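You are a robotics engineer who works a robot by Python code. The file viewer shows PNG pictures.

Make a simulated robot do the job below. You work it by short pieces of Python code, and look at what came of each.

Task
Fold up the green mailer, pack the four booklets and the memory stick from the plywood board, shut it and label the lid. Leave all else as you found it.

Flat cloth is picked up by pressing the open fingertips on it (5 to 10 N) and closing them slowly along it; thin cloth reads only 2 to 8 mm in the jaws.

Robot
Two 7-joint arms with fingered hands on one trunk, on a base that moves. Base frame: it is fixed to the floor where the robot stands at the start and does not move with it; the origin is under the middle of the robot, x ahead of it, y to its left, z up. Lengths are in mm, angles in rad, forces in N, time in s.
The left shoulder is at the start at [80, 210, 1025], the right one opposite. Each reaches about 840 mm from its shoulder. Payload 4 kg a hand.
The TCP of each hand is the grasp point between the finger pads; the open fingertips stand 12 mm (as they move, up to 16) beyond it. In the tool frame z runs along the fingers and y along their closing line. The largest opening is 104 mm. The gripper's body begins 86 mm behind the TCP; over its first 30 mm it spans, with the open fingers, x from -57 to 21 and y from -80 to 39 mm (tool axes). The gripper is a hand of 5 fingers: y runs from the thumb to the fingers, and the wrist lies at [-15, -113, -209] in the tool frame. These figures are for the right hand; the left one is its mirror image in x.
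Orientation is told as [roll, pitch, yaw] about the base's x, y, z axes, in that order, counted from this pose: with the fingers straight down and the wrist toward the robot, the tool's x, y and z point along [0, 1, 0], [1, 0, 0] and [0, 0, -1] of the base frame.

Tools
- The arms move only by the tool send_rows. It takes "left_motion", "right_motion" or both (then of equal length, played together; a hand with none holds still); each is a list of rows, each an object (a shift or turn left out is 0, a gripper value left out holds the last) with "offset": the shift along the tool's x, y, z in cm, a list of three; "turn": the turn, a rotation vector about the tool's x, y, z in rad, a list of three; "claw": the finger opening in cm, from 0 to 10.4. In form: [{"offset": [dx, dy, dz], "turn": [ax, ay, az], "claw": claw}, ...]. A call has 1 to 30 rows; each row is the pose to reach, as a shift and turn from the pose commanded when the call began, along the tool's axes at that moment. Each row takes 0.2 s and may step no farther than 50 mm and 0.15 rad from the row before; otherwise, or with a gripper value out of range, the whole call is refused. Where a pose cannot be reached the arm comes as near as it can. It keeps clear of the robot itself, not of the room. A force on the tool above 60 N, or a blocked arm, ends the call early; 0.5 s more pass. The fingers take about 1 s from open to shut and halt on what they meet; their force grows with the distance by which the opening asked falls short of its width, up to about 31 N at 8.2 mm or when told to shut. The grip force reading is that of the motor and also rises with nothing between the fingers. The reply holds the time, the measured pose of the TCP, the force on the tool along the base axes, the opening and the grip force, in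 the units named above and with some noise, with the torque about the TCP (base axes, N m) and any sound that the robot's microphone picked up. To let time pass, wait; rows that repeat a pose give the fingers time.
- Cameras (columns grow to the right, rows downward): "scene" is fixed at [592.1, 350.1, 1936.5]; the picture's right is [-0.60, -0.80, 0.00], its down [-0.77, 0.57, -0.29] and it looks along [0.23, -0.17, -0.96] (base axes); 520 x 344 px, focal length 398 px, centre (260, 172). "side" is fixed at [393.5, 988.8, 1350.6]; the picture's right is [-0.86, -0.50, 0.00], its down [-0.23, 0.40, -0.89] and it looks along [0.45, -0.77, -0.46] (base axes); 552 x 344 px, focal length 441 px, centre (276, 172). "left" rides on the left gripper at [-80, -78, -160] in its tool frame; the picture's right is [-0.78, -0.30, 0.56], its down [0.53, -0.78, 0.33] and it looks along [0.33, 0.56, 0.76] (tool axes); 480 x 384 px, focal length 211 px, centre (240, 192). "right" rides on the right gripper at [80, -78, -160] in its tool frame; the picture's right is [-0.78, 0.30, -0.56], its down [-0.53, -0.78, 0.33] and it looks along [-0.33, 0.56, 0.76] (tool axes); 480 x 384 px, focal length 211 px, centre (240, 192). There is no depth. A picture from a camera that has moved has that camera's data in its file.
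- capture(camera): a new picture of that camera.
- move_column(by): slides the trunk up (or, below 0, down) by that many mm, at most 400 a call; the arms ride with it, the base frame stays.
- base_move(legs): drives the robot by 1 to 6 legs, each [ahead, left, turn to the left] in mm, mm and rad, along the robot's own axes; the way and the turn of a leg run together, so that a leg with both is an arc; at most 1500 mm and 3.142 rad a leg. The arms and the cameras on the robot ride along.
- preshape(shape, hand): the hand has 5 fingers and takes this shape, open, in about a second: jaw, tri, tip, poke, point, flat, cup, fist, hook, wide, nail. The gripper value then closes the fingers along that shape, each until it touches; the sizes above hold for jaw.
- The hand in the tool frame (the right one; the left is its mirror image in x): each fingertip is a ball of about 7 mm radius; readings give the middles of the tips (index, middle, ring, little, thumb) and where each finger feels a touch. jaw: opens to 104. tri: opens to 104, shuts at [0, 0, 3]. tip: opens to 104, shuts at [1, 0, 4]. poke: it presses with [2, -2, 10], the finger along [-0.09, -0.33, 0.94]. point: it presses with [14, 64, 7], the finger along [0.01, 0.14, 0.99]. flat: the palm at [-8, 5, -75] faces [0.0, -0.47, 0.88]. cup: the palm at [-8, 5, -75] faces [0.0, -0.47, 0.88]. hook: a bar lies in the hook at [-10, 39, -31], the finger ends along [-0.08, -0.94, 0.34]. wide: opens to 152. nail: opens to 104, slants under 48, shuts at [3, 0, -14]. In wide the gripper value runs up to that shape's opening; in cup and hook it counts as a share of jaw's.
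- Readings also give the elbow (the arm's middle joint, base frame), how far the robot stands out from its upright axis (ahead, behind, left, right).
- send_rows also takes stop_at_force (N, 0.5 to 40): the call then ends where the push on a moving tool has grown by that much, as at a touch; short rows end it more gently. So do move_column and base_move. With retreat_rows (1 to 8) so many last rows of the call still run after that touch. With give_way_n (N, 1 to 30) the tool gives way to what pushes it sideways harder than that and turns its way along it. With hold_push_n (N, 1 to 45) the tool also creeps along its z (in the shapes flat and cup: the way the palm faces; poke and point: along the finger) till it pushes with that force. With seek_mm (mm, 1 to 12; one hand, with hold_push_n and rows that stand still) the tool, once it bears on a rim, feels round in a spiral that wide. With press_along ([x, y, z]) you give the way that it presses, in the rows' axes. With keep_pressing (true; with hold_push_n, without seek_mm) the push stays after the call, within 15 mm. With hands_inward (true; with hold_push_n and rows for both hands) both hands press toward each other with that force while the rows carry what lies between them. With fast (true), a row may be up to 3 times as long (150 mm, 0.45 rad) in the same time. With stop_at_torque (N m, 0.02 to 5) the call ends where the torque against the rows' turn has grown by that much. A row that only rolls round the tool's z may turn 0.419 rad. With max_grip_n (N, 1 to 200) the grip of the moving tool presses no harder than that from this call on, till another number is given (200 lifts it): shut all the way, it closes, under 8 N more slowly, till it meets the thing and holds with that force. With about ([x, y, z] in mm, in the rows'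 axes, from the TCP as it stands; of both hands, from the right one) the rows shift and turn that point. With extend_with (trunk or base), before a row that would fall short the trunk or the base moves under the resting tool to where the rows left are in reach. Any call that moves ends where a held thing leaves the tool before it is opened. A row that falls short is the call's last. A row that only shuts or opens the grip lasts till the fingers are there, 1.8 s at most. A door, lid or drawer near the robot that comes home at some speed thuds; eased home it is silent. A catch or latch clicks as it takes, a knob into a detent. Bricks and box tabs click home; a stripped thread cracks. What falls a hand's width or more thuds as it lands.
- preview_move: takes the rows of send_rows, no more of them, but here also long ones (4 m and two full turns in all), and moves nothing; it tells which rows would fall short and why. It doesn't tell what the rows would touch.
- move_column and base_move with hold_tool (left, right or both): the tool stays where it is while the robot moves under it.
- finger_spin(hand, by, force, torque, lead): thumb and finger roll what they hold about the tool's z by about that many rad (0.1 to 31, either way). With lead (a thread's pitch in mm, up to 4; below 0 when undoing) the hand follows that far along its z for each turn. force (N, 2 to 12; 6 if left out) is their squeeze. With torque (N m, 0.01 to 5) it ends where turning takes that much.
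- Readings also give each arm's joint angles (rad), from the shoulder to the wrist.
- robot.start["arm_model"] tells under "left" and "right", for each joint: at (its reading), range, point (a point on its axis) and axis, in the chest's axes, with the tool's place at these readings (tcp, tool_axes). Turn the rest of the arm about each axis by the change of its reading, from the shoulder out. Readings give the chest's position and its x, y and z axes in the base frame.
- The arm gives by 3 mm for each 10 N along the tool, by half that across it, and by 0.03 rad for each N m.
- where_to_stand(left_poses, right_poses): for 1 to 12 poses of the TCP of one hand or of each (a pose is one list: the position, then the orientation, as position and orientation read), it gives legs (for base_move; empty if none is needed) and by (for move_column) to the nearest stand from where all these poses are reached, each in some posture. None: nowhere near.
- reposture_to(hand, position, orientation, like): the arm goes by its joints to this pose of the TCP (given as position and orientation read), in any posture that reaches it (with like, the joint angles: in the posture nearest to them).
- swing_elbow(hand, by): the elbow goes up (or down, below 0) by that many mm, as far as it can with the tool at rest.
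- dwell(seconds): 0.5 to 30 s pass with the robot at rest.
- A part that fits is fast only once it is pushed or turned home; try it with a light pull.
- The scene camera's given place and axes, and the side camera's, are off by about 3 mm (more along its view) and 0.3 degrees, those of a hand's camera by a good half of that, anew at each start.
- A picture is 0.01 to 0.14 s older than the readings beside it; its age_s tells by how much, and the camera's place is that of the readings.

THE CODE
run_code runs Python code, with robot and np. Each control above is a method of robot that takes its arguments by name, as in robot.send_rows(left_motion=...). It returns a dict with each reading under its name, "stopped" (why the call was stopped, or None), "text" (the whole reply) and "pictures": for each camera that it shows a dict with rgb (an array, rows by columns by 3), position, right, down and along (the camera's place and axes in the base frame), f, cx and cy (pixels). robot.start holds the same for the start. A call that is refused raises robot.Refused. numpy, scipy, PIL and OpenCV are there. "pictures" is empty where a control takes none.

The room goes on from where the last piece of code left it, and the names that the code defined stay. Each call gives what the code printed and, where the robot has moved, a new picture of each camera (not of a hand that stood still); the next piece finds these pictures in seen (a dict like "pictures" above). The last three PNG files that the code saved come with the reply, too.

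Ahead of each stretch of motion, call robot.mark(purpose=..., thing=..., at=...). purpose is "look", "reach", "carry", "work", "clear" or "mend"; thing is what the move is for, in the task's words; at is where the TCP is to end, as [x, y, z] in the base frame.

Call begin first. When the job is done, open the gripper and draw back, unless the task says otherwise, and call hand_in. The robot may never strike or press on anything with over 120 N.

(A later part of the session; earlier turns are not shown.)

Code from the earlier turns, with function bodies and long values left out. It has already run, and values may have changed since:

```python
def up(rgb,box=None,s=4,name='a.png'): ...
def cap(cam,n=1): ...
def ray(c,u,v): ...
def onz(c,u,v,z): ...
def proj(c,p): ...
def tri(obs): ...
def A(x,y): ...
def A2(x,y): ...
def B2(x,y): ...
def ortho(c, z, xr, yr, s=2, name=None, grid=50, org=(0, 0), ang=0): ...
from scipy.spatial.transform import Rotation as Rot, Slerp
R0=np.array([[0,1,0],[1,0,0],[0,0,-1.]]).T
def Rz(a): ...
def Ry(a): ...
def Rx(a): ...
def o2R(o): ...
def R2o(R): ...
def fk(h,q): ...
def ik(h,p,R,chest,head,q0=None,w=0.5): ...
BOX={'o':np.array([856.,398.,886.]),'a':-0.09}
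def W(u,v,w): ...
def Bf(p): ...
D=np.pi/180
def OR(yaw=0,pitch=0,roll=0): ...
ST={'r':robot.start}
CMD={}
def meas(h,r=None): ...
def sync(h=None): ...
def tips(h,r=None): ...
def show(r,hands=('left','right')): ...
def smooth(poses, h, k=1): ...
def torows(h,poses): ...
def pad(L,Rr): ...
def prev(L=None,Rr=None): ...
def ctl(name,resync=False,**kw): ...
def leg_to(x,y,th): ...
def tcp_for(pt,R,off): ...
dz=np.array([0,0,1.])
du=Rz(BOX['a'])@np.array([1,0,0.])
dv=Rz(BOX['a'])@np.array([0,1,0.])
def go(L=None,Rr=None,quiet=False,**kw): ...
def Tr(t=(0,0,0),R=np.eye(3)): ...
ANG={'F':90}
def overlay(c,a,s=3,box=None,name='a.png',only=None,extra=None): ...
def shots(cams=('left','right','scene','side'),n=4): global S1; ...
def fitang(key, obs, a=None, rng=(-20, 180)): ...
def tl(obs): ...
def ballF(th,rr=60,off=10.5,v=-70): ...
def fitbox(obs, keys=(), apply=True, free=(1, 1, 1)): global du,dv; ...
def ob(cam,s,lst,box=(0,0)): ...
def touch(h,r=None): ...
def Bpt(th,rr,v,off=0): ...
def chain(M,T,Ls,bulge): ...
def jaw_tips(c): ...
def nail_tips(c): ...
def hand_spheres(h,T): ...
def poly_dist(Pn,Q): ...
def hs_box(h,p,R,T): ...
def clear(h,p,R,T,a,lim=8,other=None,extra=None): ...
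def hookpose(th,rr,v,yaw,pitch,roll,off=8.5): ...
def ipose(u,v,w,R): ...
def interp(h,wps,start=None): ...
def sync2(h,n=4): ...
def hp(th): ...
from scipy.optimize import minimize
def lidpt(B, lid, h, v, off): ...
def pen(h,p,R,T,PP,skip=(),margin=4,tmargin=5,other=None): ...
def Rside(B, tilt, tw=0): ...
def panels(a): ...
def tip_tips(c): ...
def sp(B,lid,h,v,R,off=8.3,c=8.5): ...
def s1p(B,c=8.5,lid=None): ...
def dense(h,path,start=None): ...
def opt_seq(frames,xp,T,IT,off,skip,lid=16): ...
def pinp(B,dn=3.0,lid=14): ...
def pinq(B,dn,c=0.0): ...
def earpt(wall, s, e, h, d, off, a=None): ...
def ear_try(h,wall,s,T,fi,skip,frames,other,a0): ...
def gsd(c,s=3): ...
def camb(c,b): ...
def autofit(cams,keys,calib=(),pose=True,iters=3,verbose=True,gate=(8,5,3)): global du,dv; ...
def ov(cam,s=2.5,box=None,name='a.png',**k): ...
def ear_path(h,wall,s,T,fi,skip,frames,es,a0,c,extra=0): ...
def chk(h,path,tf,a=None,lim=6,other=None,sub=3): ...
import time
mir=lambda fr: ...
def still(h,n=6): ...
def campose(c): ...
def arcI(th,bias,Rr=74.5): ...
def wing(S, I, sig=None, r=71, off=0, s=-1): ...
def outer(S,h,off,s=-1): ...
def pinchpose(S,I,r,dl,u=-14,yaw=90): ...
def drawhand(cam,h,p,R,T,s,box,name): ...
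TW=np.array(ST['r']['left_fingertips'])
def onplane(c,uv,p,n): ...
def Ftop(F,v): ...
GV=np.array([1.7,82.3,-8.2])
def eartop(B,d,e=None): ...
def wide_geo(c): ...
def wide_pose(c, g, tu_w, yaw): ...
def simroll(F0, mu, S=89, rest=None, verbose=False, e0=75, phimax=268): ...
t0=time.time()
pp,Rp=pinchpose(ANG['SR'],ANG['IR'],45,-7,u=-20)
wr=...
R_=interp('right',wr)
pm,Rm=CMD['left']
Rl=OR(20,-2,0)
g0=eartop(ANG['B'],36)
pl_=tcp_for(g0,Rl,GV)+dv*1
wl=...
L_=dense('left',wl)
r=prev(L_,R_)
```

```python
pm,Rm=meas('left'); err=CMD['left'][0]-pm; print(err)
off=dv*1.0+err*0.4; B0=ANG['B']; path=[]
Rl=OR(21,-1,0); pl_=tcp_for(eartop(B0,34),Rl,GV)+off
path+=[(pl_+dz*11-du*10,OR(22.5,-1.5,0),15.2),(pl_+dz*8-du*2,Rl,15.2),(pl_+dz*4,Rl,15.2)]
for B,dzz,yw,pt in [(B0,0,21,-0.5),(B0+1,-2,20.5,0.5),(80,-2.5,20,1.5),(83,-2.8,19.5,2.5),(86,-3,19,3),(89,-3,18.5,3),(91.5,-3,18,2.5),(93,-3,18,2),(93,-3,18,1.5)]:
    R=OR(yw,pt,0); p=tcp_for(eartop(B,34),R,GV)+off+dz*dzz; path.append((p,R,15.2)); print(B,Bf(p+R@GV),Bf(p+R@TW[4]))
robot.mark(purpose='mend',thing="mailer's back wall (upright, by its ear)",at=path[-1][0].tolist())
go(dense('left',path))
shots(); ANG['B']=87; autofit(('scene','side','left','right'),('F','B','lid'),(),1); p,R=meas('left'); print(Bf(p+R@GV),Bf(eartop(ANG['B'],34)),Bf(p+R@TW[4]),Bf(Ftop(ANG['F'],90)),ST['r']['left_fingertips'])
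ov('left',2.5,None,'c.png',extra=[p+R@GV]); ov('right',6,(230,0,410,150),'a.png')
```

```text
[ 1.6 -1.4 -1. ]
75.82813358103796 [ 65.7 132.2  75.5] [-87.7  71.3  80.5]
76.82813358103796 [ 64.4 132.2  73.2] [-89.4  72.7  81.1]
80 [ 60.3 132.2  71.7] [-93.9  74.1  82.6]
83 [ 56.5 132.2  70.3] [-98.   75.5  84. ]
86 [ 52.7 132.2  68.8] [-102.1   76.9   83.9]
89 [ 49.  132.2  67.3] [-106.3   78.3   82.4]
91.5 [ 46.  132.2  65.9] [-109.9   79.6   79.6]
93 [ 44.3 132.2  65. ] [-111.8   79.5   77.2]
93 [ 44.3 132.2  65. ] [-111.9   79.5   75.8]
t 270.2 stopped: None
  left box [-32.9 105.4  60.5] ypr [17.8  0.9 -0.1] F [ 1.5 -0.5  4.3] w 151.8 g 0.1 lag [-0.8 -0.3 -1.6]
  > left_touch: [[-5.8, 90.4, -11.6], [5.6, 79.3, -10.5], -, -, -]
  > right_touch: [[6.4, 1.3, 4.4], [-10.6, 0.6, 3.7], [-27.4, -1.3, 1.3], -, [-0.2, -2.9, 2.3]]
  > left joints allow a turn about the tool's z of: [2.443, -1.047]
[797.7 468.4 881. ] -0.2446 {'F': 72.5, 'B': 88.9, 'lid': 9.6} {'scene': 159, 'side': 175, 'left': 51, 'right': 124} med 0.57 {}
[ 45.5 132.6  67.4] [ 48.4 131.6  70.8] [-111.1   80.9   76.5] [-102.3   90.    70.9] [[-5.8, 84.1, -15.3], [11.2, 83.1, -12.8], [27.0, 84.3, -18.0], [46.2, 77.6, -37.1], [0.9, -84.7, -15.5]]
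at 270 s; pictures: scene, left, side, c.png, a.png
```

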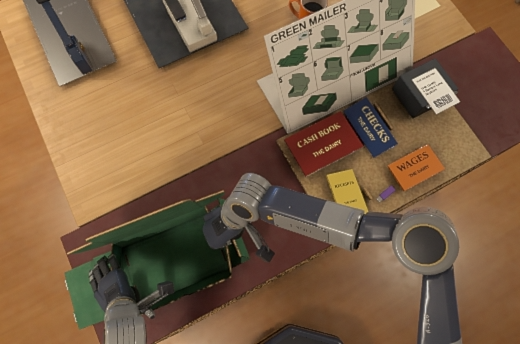

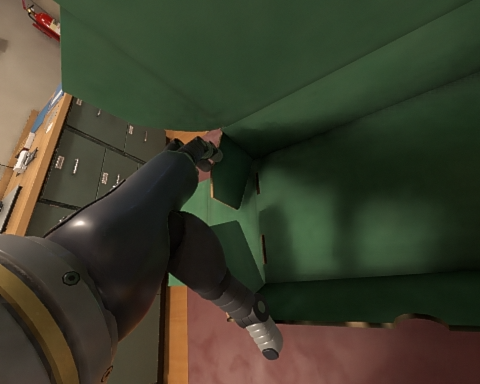

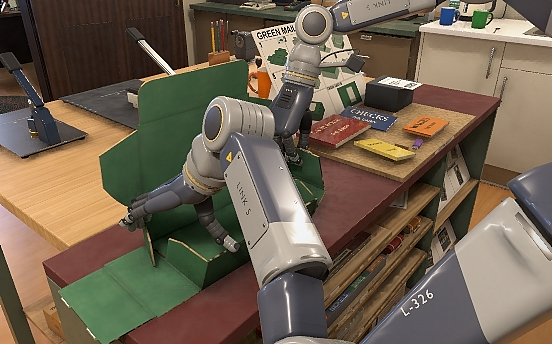

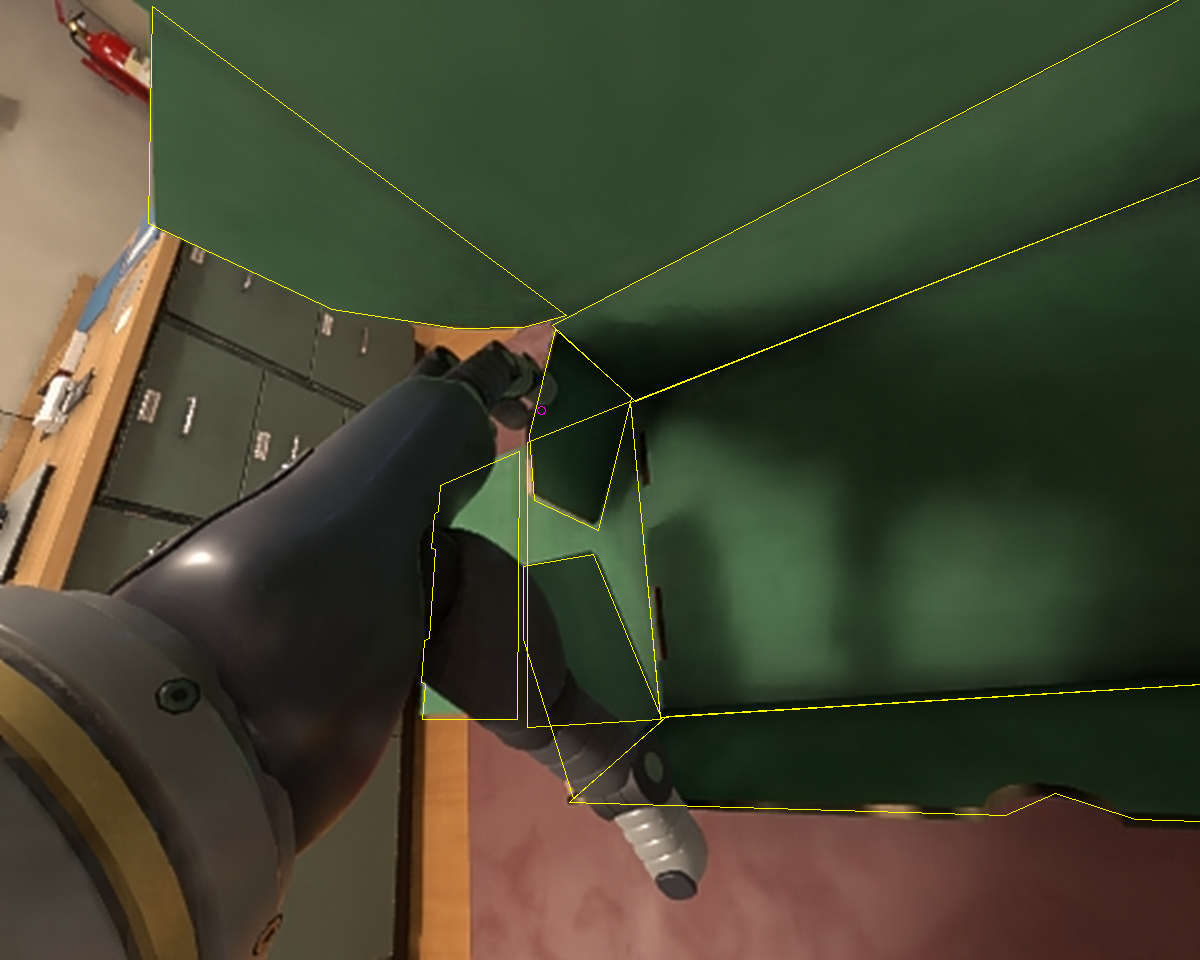

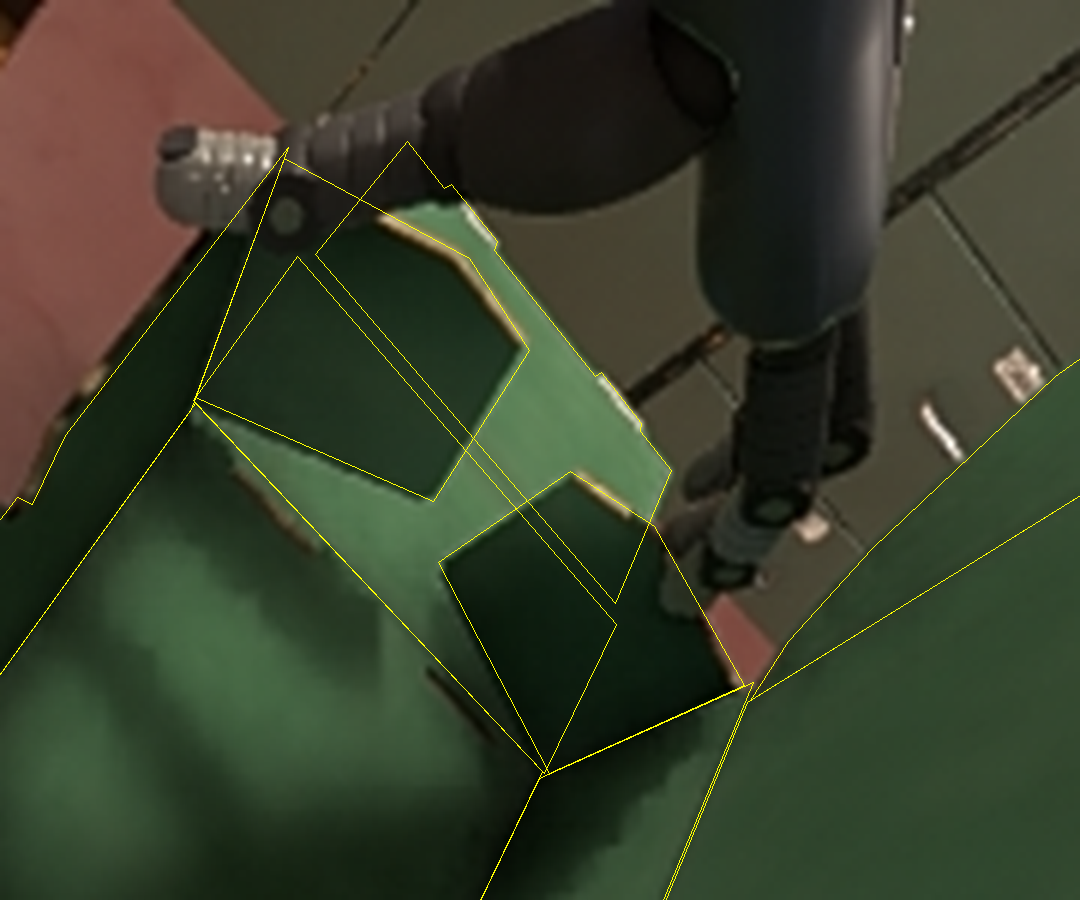

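```python
pc,Rc_=CMD['left']; gc=pc+Rc_@GV; y0,pt0,_=Rot.from_matrix(Rz(-BOX['a'])@Rc_@R0.T).as_euler('ZYX')/D; print(y0,pt0,Bf(gc))
path=[]
for yw in [y0,y0,20.5,23,25.5,28,30,32,33.6,33.6]:
    ut=45.5-155.2*np.cos((yw-y0+17.8)*D); Fv=np.degrees(np.arccos((-ut-80.2)/73.5)); wt=1.2+73.5*np.sin(Fv*D)-1.2*np.cos(Fv*D)
    dp=(wt-70.9-(3.5 if len(path) else 2))/155/D
    R=OR(yw,pt0+dp,0); path.append((tcp_for(gc,R,GV),R,15.2)); print(round(yw,1),round(Fv,1),round(pt0+dp,2))
r=prev(path)
if 'every row' in r['text']:
    robot.mark(purpose='mend',thing="mailer's front wall (upright)",at=path[-1][0].tolist())
    go(path)
    shots(); ANG['F']=85; autofit(('scene','side','left','right'),('F','B','lid'),(),1); p,R=meas('left'); print(Bf(p+R@GV),Bf(eartop(ANG['B'],34)),Bf(p+R@TW[4]),Bf(Ftop(ANG['F'],50)),ST['r']['left_fingertips'])
    ov('left',2.5,None,'c.png',extra=[p+R@GV]); ov('right',4,(150,0,410,240),'a.png')
```

```text
17.847994394275588 1.5000000000000084 [ 44.6 132.6  65. ]
17.8 72.5 0.78
17.8 72.5 0.22
20.5 74.4 0.5
23 76.5 0.75
25.5 78.7 0.99
28 81.1 1.21
30 83.1 1.36
32 85.3 1.48
33.6 87.2 1.56
33.6 87.2 1.56
every row is in reach
left fingertips at the last pose, as now bent (base frame): [[877.0, 580.0, 953.0], [871.0, 596.0, 951.0], [866.0, 611.0, 955.0], [854.0, 627.0, 976.0], [717.0, 530.0, 957.0]]
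t 272.7 stopped: None
  left box [-22.9  84.7  62.6] ypr [33.5  0.8 -0.2] F [-1.3 -0.6  5.7] w 151.4 g 0.0 lag [-0.2  0.8 -3.6]
  > left_touch: [[-4.6, 88.3, -9.0], [9.2, 82.7, -9.0], -, -, -]
  > right_touch: [[6.7, 1.4, 4.5], [-10.4, 0.4, 4.2], [-27.9, -0.3, -0.1], -, [1.0, -3.1, 1.9]]
  > left joints allow a turn about the tool's z of: [2.618, -0.873]
[798.  468.4 881. ] -0.2438 {'F': 72.3, 'B': 89.2, 'lid': 9.3} {'scene': 165, 'side': 163, 'left': 66, 'right': 121} med 0.59 {}
[ 44.7 131.5  69.6] [ 48.  131.6  70.6] [-91.8  39.   78.5] [-102.5   50.    70.9] [[-5.8, 81.7, -13.0], [10.8, 84.1, -14.0], [27.0, 84.3, -18.0], [46.2, 77.6, -37.1], [0.9, -84.7, -15.5]]
at 273 s; pictures: scene, left, side, c.png, a.png
```

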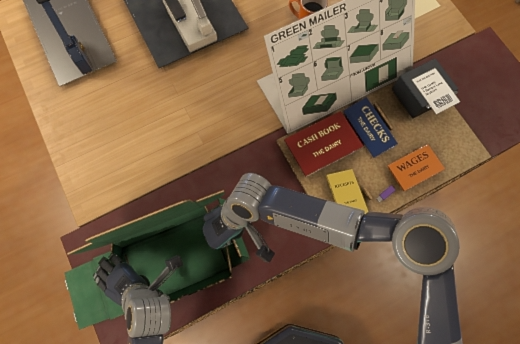

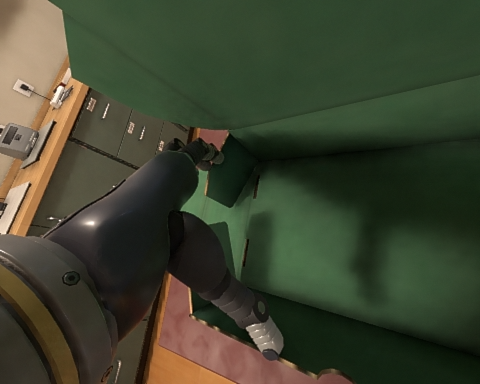

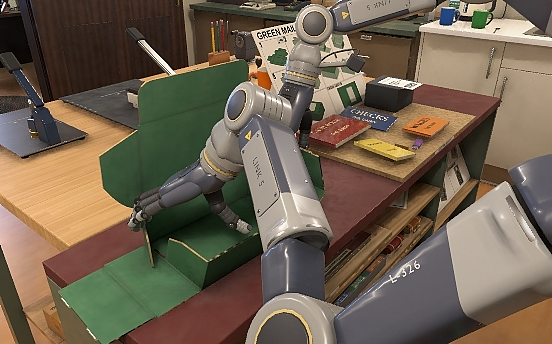

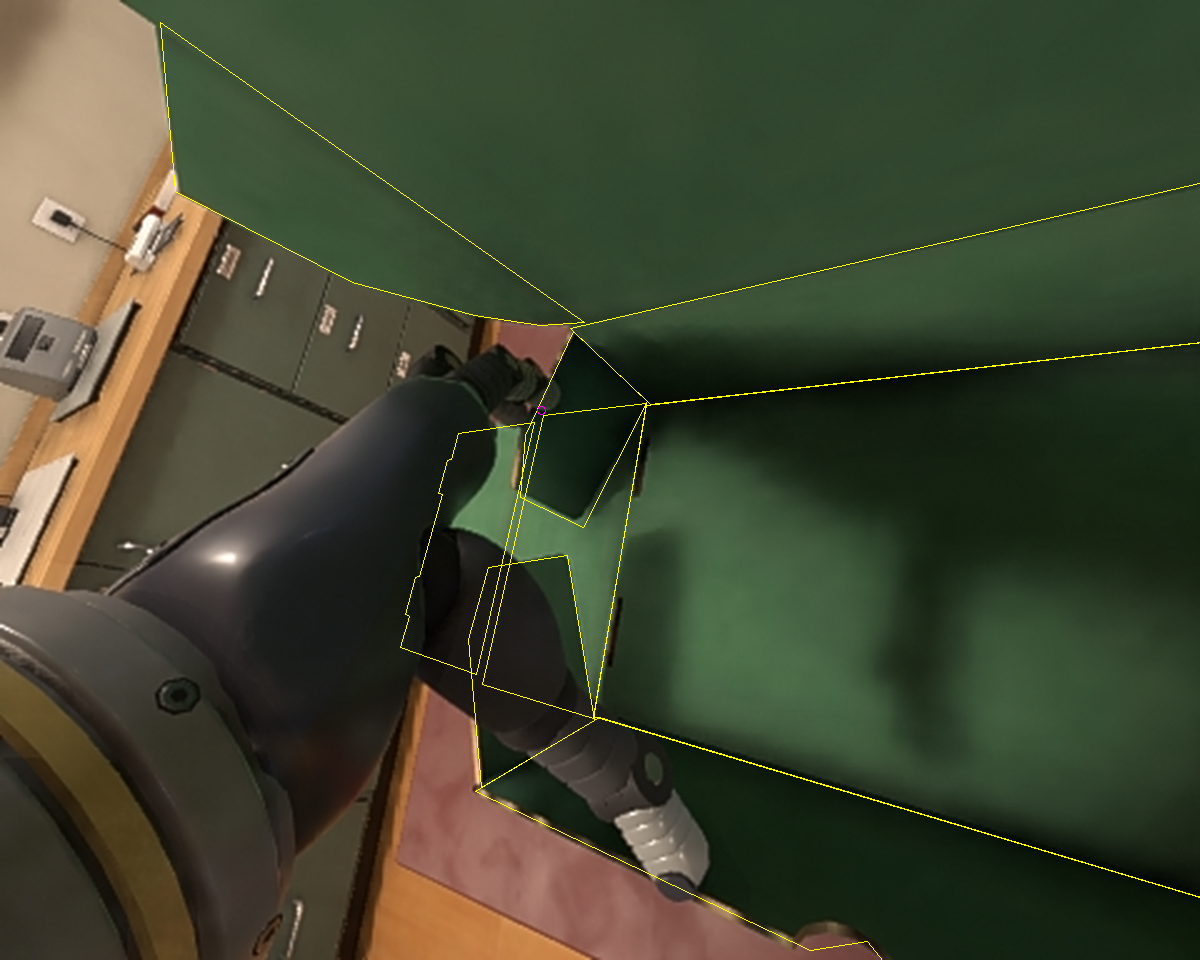

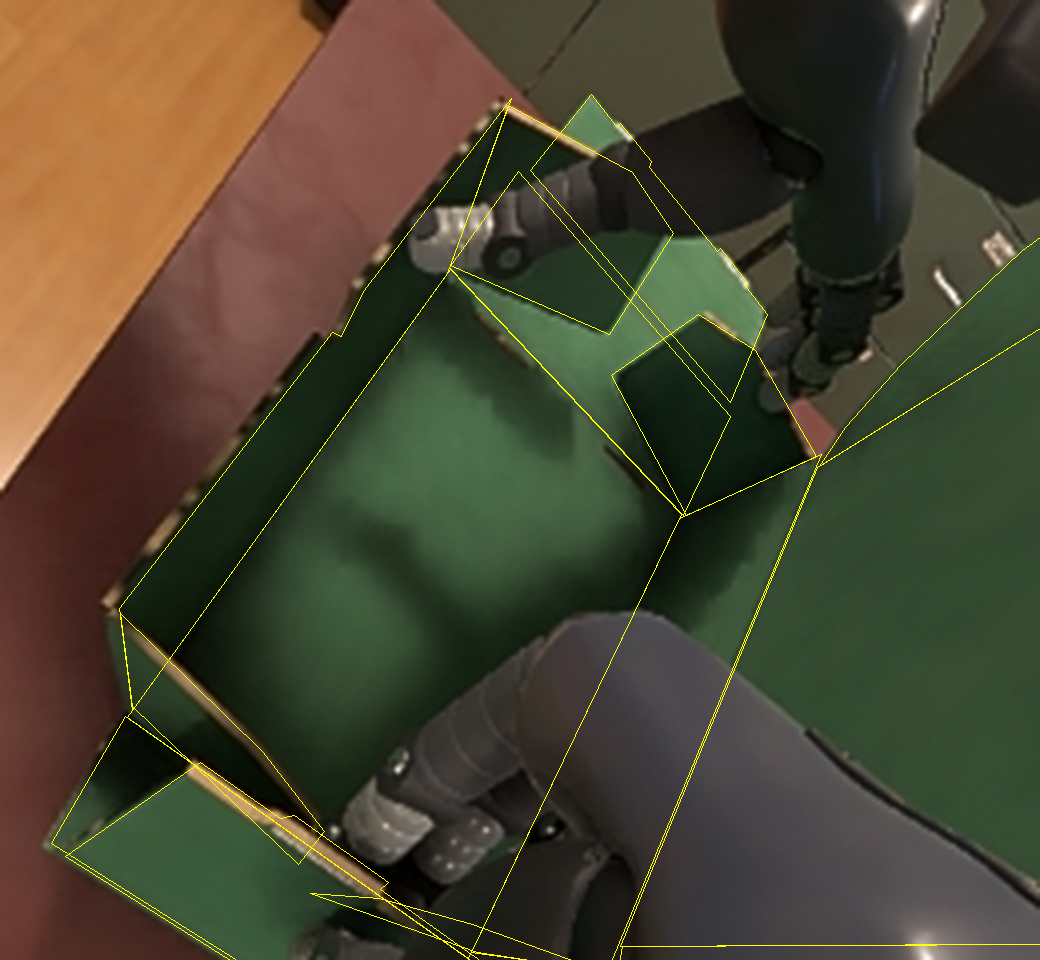

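```python
path=[]
for yw,pt in [(29,2.6),(23,3),(17.5,2.6),(16.5,0.5),(16.5,-0.6),(19,-0.7),(22,-0.7),(25,-0.7),(27.5,-0.7),(30,-0.7),(30,-0.7)]:
    R=OR(yw,pt,0); path.append((tcp_for(gc,R,GV),R,15.2))
go(path)
shots(); ANG['F']=85; autofit(('scene','side','left','right'),('F','B','lid'),(),1); p,R=meas('left'); print(Bf(p+R@GV),Bf(eartop(ANG['B'],34)),Bf(p+R@TW[4]),Bf(Ftop(ANG['F'],50)),ST['r']['left_fingertips'])
ov('left',2.5,None,'c.png',extra=[p+R@GV]); ov('right',4,(150,0,410,240),'a.png')
```

```text
t 275.4 stopped: None
  left box [-26.8  91.9  59.1] ypr [29.6 -1.3 -0.2] F [-1.6  1.1  7. ] w 151.9 g 0.0 lag [ 1.  -2.  -3.3]
  > left_touch: [[-7.2, 88.3, -9.3], [7.4, 79.9, -8.6], -, -, [-0.6, -72.9, -16.5]]
  > right_touch: [[7.6, -0.2, 4.2], [-10.3, 0.1, 4.0], [-27.6, 0.3, 0.1], -, [0.3, -3.1, 1.5]]
  > left joints allow a turn about the tool's z of: [2.618, -0.873]
[797.1 468.7 881. ] -0.2467 {'F': 84.2, 'B': 89.3, 'lid': 8.9} {'scene': 189, 'side': 166, 'left': 52, 'right': 119} med 0.6 {}
[ 44.2 134.   69.1] [ 47.9 131.6  70.5] [-98.2  50.5  72. ] [-87.7  50.   74.2] [[-6.2, 81.8, -14.3], [10.9, 82.9, -14.0], [27.0, 84.3, -18.0], [46.2, 77.6, -37.1], [1.1, -84.1, -16.4]]
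at 275 s; pictures: scene, left, side, c.png, a.png
```

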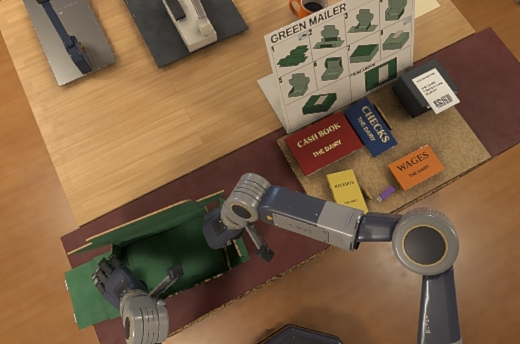

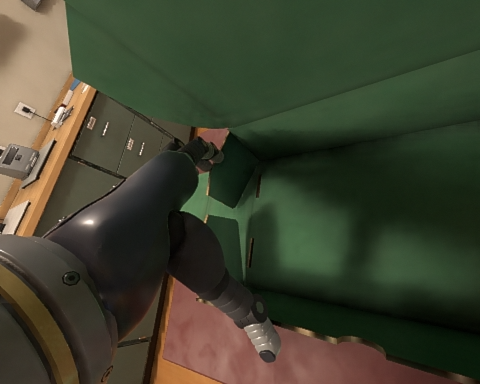

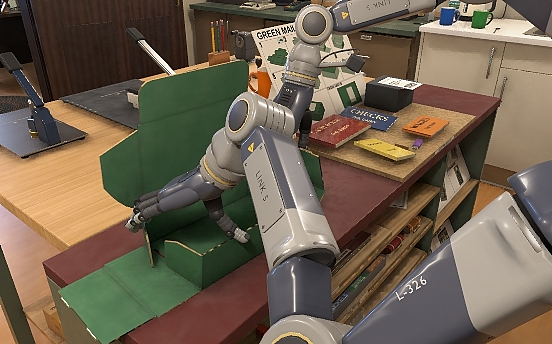

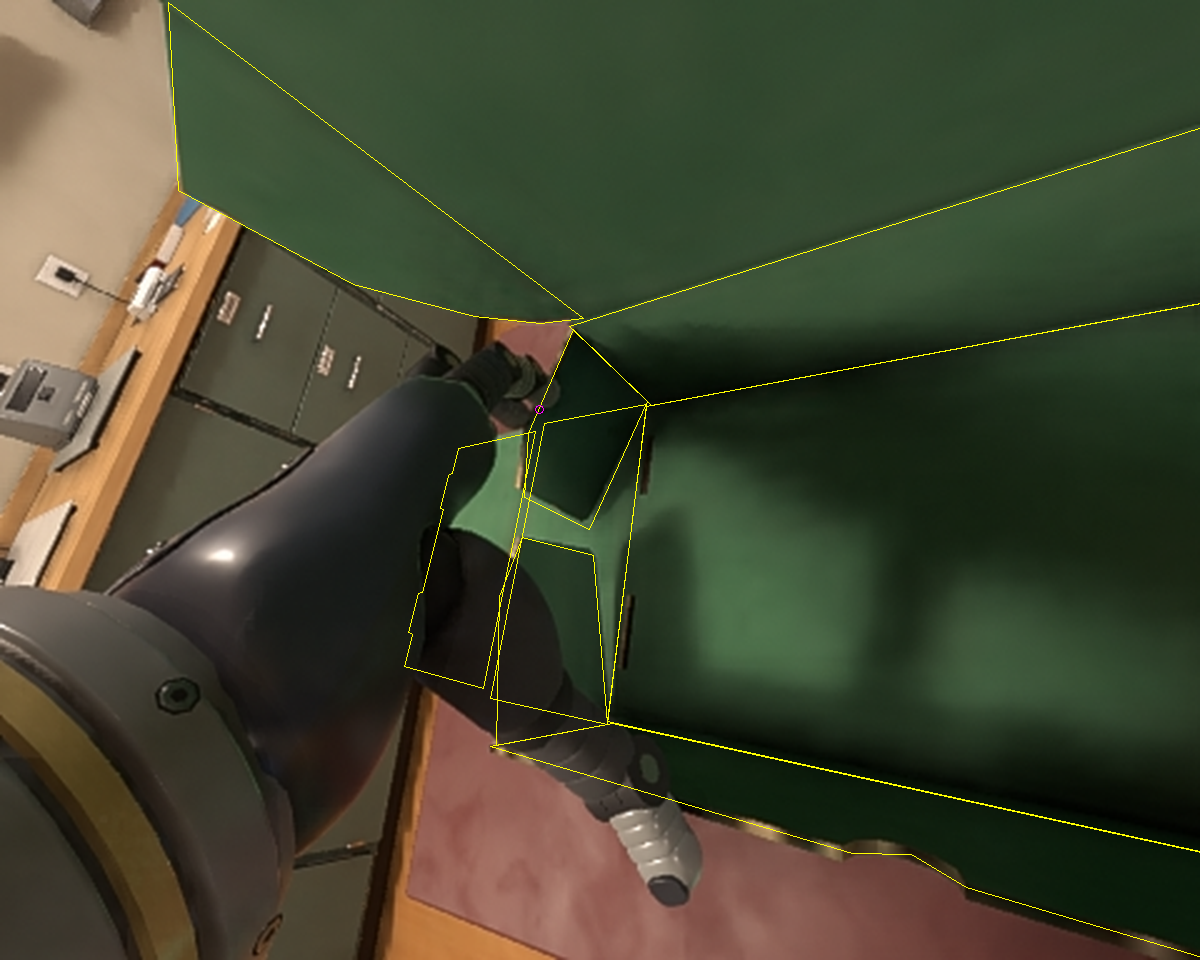

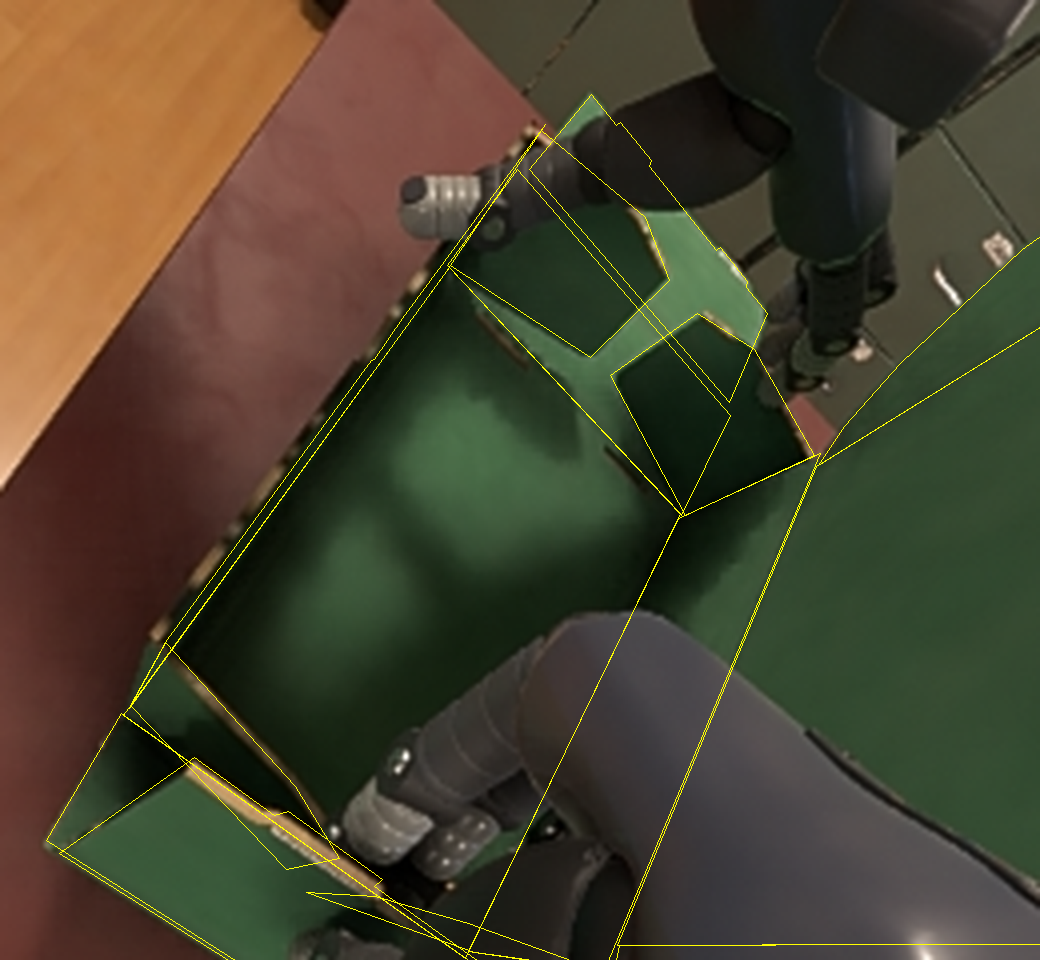

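```python
def hand2d(c):
    names,C,rr=hand_spheres('right',jaw_tips(c)); m=np.isin(names,['th3','th2','mid3','mid2','mid1','th1']); return names[m],C[m][:,1:],rr[m]-np.where(np.char.startswith(names[m].astype(str),'th'),0.8,0.3)
def sim2d(frames,c,mu,err=(0,0),S0=46,I0=66,Sd=95,Id=123,n=6):
    nm,C,rr=hand2d(c); kc=93.; fr=np.array(frames,float)
    def H(f):
        v,w,pt=f; a=-pt*D; y=np.array([np.cos(a),np.sin(a)]); z=np.array([np.sin(a),-np.cos(a)]); return np.array([v,w])+err+C[:,:1]*y+C[:,1:]*z
    def links(q):
        o=np.array([-123,1.2]); out=[]; a=0
        for an,L in zip(q,(74,6.5,73)):
            a+=an; t=np.array([-np.cos(a),np.sin(a)]); out.append((o,t,L)); o=o+L*t
        return out
    def con(q,X):
        best=None
        G_=[];s0=0
        for o,t,L in links(q):
            s=np.clip((X-o)@t,0,L); d=np.linalg.norm(X-o-s[:,None]*t,axis=1)-rr-1.2; G_.append((d,s0+s)); s0+=L
        d=np.array([g[0] for g in G_]); s=np.array([g[1] for g in G_]); i=d.argmin(0); j=np.arange(len(X)); return d[i,j],s[i,j]
    q=np.array([S0,I0/2,I0/2])*D; rest=np.array([Sd,Id/2,Id/2])*0.5*D; N=np.zeros(len(C)); kp=1.0; out=[]; Xp=H(fr[0])
    for t in np.arange(0,len(fr)-1+1e-6,1/n):
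        f=[np.interp(t,np.arange(len(fr)),fr[:,i]) for i in range(3)]; X=H(f); d0,s0=con(q,Xp); q0=q.copy()
        for it in range(3):
            def E(x):
                x=q0+x*D; d,s=con(x,X); sm=lambda y,ep:np.sqrt(y*y+ep*ep); L=links(x); tipw=(L[2][0]+75*L[2][1])[1]
                return 0.5*kc*np.sum((x-rest)**2)+0.5*kp*np.sum(np.clip(-d,0,None)**2)+mu*N@sm(s-s0,0.05)+7*np.sum(sm(x-q0,1e-3))+3e4*max(0,x[0]-91*D)**2+7*np.sin(x[0])+2*np.sin(x.sum())
            s=minimize(E,(q-q0)/D,method='Nelder-Mead',options=dict(xatol=2e-2,fatol=1e-4,initial_simplex=(q-q0)/D+np.r_[np.zeros((1,3)),np.eye(3)*1.0]))
            q=q0+s.x*D; d,sc=con(q,X); N=0.4*N+0.6*kp*np.clip(-d,0,None)
        rest=np.maximum(rest,0.5*q); Xp=X; L=links(q); th=np.char.startswith(nm.astype(str),'th')
        o,tt,_=L[2]; ve=max(-132,-123-71/np.tan(q[0])+2.4); gap=(o[1]+(ve-o[0])*tt[1]/tt[0]-1.2-71.5) if tt[0]>0.1 and ve>o[0] else 99
        out.append((t,q[0]/D,q[1]/D,q[2]/D,q.sum()/D,N[th].sum(),sc[th][N[th].argmax()] if N[th].max()>0.02 else -1,N[~th].sum(),sc[~th][N[~th].argmax()]-80.5 if N[~th].max()>0.02 else -99,gap))
    return np.array(out)[::n]
def fromthumb(v,w,pt,c):
    T=jaw_tips(c)[4]; a=-pt*D; y=np.array([np.cos(a),np.sin(a)]); z=np.array([np.sin(a),-np.cos(a)]); q=np.array([v,w])-T[1]*y-T[2]*z; return (q[0],q[1],pt)
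c=2.6
TH=[(-205,62,-48),(-190,63,-48),(-175,64,-48),(-161,64,-48),(-149,63,-47),(-140,63,-44),(-134,63,-38),(-132.5,64,-28),(-132.5,64,-16),(-132.5,61,-5),(-132.5,54,2),(-132.5,44,5),(-132.5,33,5)]
frames=[fromthumb(*t,c) for t in TH]
np.set_printoptions(linewidth=160)
for mu in (0.5,1.1): print(mu); print(sim2d(frames,c,mu).round(1))
```

```text
0.5
[[  0.   46.   33.   33.  111.9   0.   -1.    0.  -99.   96.6]
 [  1.   49.8  37.   35.7 122.6   0.   -1.    0.5  28.7  52.7]
 [  2.   56.1  42.1  40.1 138.2   0.   -1.    0.7  28.6  24.4]
 [  3.   65.1  43.6  41.7 150.3   0.6  73.    1.   26.1  13.2]
 [  4.   73.7  44.8  42.9 161.4   1.   66.6   1.2  23.7   8.2]
 [  5.   81.2  45.1  43.3 169.5   1.3  63.7   1.   22.2  99. ]
 [  6.   86.7  47.   44.4 178.1   1.2  62.3   1.4  21.9  99. ]
 [  7.   89.1  52.9  47.6 189.7   0.1  62.9   1.3  22.2  99. ]
 [  8.   89.1  60.6  54.5 204.1   0.1  62.9   1.5  25.1  99. ]
 [  9.   88.6  70.5  60.7 219.8   0.5  60.    1.6  29.7  99. ]
 [ 10.   88.   77.7  67.  232.6   1.   53.1   1.5  36.9  99. ]
 [ 11.   87.1  81.2  72.6 240.8   1.3  43.2   1.3  46.3  99. ]
 [ 12.   85.6  83.1  76.  244.7   1.5  32.4   1.1  56.3  99. ]]
1.1
[[  0.   46.   33.   33.  111.9   0.   -1.    0.  -99.   96.6]
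 [  1.   48.7  38.   36.7 123.3   0.   -1.    0.6  30.   51.8]
 [  2.   55.   42.8  40.9 138.6   0.   -1.    0.8  30.   24.3]
 [  3.   64.4  43.3  42.4 150.2   1.4  73.1   1.2  27.   13.4]
 [  4.   72.6  44.2  44.3 161.2   2.2  66.7   1.4  25.3   8.4]
 [  5.   80.1  44.6  44.7 169.3   2.5  63.8   1.3  23.8   6.8]
 [  6.   85.6  46.4  45.7 177.7   2.4  62.5   1.6  23.4  99. ]
 [  7.   88.4  52.1  48.5 189.    0.8  63.    1.5  23.3  99. ]
 [  8.   90.3  61.   54.  205.3   0.   -1.    1.6  23.5  99. ]
 [  9.   91.   73.3  59.2 223.6   0.   -1.    1.5  26.5  99. ]
 [ 10.   88.8  80.6  64.6 234.1   0.2  53.    1.4  35.7  99. ]
 [ 11.   88.   83.9  70.2 242.1   0.6  43.1   1.2  45.3  99. ]
 [ 12.   86.7  85.6  73.7 246.    1.   32.3   1.1  55.3  99. ]]
at 275 s; pictures: none, as the robot has not moved
```

```python
TH=[(-205,60,-49),(-190,60,-49),(-175,60,-49),(-162,60,-49),(-150,61,-48),(-141,62,-45),(-134.5,63,-38),(-132.5,64,-28),(-132.5,64,-16),(-132.5,61,-5),(-132.5,54,2),(-132.5,44,5),(-132.5,33,5)]
frames=[fromthumb(*t,c) for t in TH]
for err in [(0,3),(0,-4),(3,0),(-3,0)]:
    o=sim2d(frames,2.6,0.9,err,n=4); print(err); print(o[[3,4,5,7,9,12]].round(0))
wr=[(W(-20,-156,112),OR(93,14,0),2.0,1),(W(-20,-151,132),OR(93,11,0),2.6,1),(W(-20,-153,150),OR(92,4,0),2.6,1),(W(-19,-167,153),OR(92,-4,0),2.6,1),(W(-18,-185,143),OR(91,-12,0),2.6,1),(W(-17,-198,124),OR(91,-20,0),2.6,1),(W(-16,-203,105),OR(91,-28,0),2.6,1),(W(-15,-203,91),OR(91,-36,0),2.6,1),(W(-15,-200,81),OR(91,-44,0),2.6,1),(W(-15,frames[0][0]-3,frames[0][1]),OR(91,-49,0),2.6,1)]
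R_=interp('right',wr); print(len(R_),frames[0],chk('right',R_[1:],jaw_tips,dict(ANG,IR=66,SR=46),8))
prev(None,R_+dense('right',[(W(-15,v,w),OR(91,pt,0),2.6) for v,w,pt in frames],R_[-1][:2]));
```

```text
(0, 3)
[[  3.  64.  44.  43. 150.   1.  73.   1.  27.  14.]
 [  4.  73.  43.  43. 159.   1.  68.   1.  24.   9.]
 [  5.  80.  42.  42. 165.   1.  66.   1.  23.  99.]
 [  7.  89.  49.  45. 183.   0.  66.   1.  23.  99.]
 [  9.  91.  69.  58. 219.   0.  -1.   2.  25.  99.]
 [ 12.  87.  84.  74. 245.   1.  35.   1.  53.  99.]]
(0, -4)
[[  3.  62.  52.  48. 163.   0.  -1.   1.  23.   7.]
 [  4.  71.  52.  48. 172.   2.  62.   1.  23.   6.]
 [  5.  78.  51.  48. 178.   3.  59.   1.  23.   6.]
 [  7.  89.  57.  52. 198.   1.  59.   2.  23.  99.]
 [  9.  89.  75.  61. 226.   0.  56.   2.  31.  99.]
 [ 12.  86.  85.  75. 246.   1.  28.   1.  60.  99.]]
(3, 0)
[[  3.  64.  47.  46. 157.   2.  69.   1.  26.  10.]
 [  4.  74.  46.  46. 166.   2.  64.   1.  23.   7.]
 [  5.  82.  45.  45. 172.   2.  62.   1.  22.  99.]
 [  7.  91.  52.  46. 190.   1.  63.   1.  23.  99.]
 [  9.  91.  70.  59. 220.   1.  60.   1.  29.  99.]
 [ 12.  91.  84.  73. 248.   2.  32.   1.  54.  99.]]
(-3, 0)
[[  3.  60.  46.  46. 152.   1.  72.   1.  27.  13.]
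 [  4.  69.  46.  46. 162.   2.  67.   1.  25.   8.]
 [  5.  77.  46.  46. 169.   2.  64.   1.  23.   7.]
 [  7.  86.  54.  49. 189.   0.  63.   1.  23.  99.]
 [  9.  89.  74.  61. 224.   0.  -1.   2.  26.  99.]
 [ 12.  82.  86.  75. 243.   1.  33.   1.  57.  99.]]
10 (np.float64(-193.5114309212339), np.float64(77.4077829008297), -49) {'idx3/IR': (7, 1), 'mid3/IR': (7, 8)}
every row is in reach
right fingertips at the last pose, as now bent (base frame): [[751.0, 370.0, 910.0], [766.0, 366.0, 911.0], [784.0, 361.0, 914.0], [797.0, 358.0, 926.0], [754.0, 356.0, 914.0]]
at 275 s; pictures: scene, side
```

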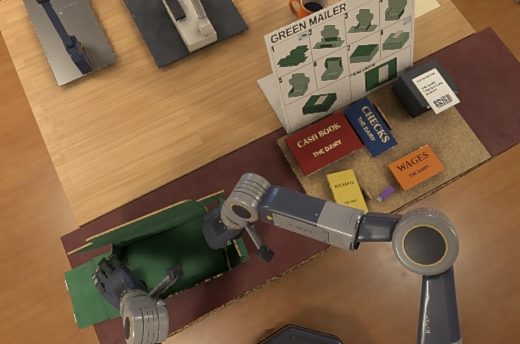

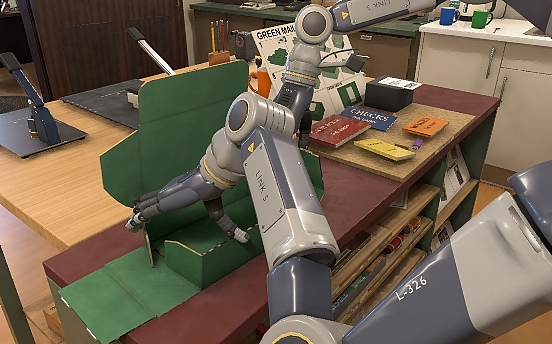

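```python
yL=Rot.from_matrix(Rz(-BOX['a'])@CMD['left'][1]@R0.T).as_euler('ZYX')/D
L_=[(tcp_for(gc,OR(yL[0]+d,yL[1],0),GV),OR(yL[0]+d,yL[1],0),15.2) for d in (1.6,3.0)]
robot.mark(purpose='work',thing="mailer's front wall (upright)",at=L_[-1][0].tolist())
go(L_)
robot.mark(purpose='reach',thing="mailer's right inner wall (outer face)",at=R_[-1][0].tolist())
go(None,[(CMD['right'][0],CMD['right'][1],1.6)]+R_)
shots(); ANG['F']=86; ANG['eFR']=ANG['eBR']=82; autofit(('scene','side','left','right'),('F','B','lid','SR','IR'),(),1); print([Bf(q) for q in tips('right')],ST['r']['left_wrist_force'])
ov('left',2.5,None,'c.png'); ov('right',2.5,None,'a.png'); ov('scene',5,(50,160,290,344),'b.png')
```

```text
t 276.2 stopped: None
  left box [-23.3  87.5  59.2] ypr [32.7 -1.1 -0.3] F [-1.5  1.2  4.9] w 151.8 g 0.1 lag [ 0.5 -1.3 -3.4]
  > left_touch: [[-6.7, 86.5, -8.8], [9.4, 80.2, -9.5], -, -, [-2.2, -71.0, -14.8]]
  > right_touch: [[6.7, 0.1, 4.3], [-9.9, 0.9, 4.2], [-27.7, -1.0, -0.8], -, [-0.2, -2.9, 2.1]]
  > left joints allow a turn about the tool's z of: [2.618, -0.873]
t 279.7 stopped: None
  right box [ -16.1 -196.8   78.6] ypr [ 90.2 -48.9   0.2] F [-0.  -1.  -0.2] w 27.0 g 0.0 lag [ 1.1  0.2 -1.2]
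  > left_touch: [[-6.0, 88.0, -9.9], [7.8, 79.7, -9.4], -, -, [-0.1, -72.2, -15.9]]
  > right joints allow a turn about the tool's z of: [1.745, -6.283]
[799.4 467.8 881. ] -0.2395 {'F': 88.4, 'B': 90.0, 'lid': 7.9, 'SR': 46.3, 'IR': 58.4} {'scene': 208, 'side': 170, 'left': 43, 'right': 188} med 0.72 {}
[array([ -26.2, -179.8,   91. ]), array([  -8.9, -180. ,   91.4]), array([   7.8, -182.8,   94.3]), array([  22.5, -190.3,  104.2]), array([ -20.2, -207.4,   60.7])] [-1.4, 0.3, 5.4]
at 280 s; pictures: scene, right, left, side, c.png, a.png, b.png
```

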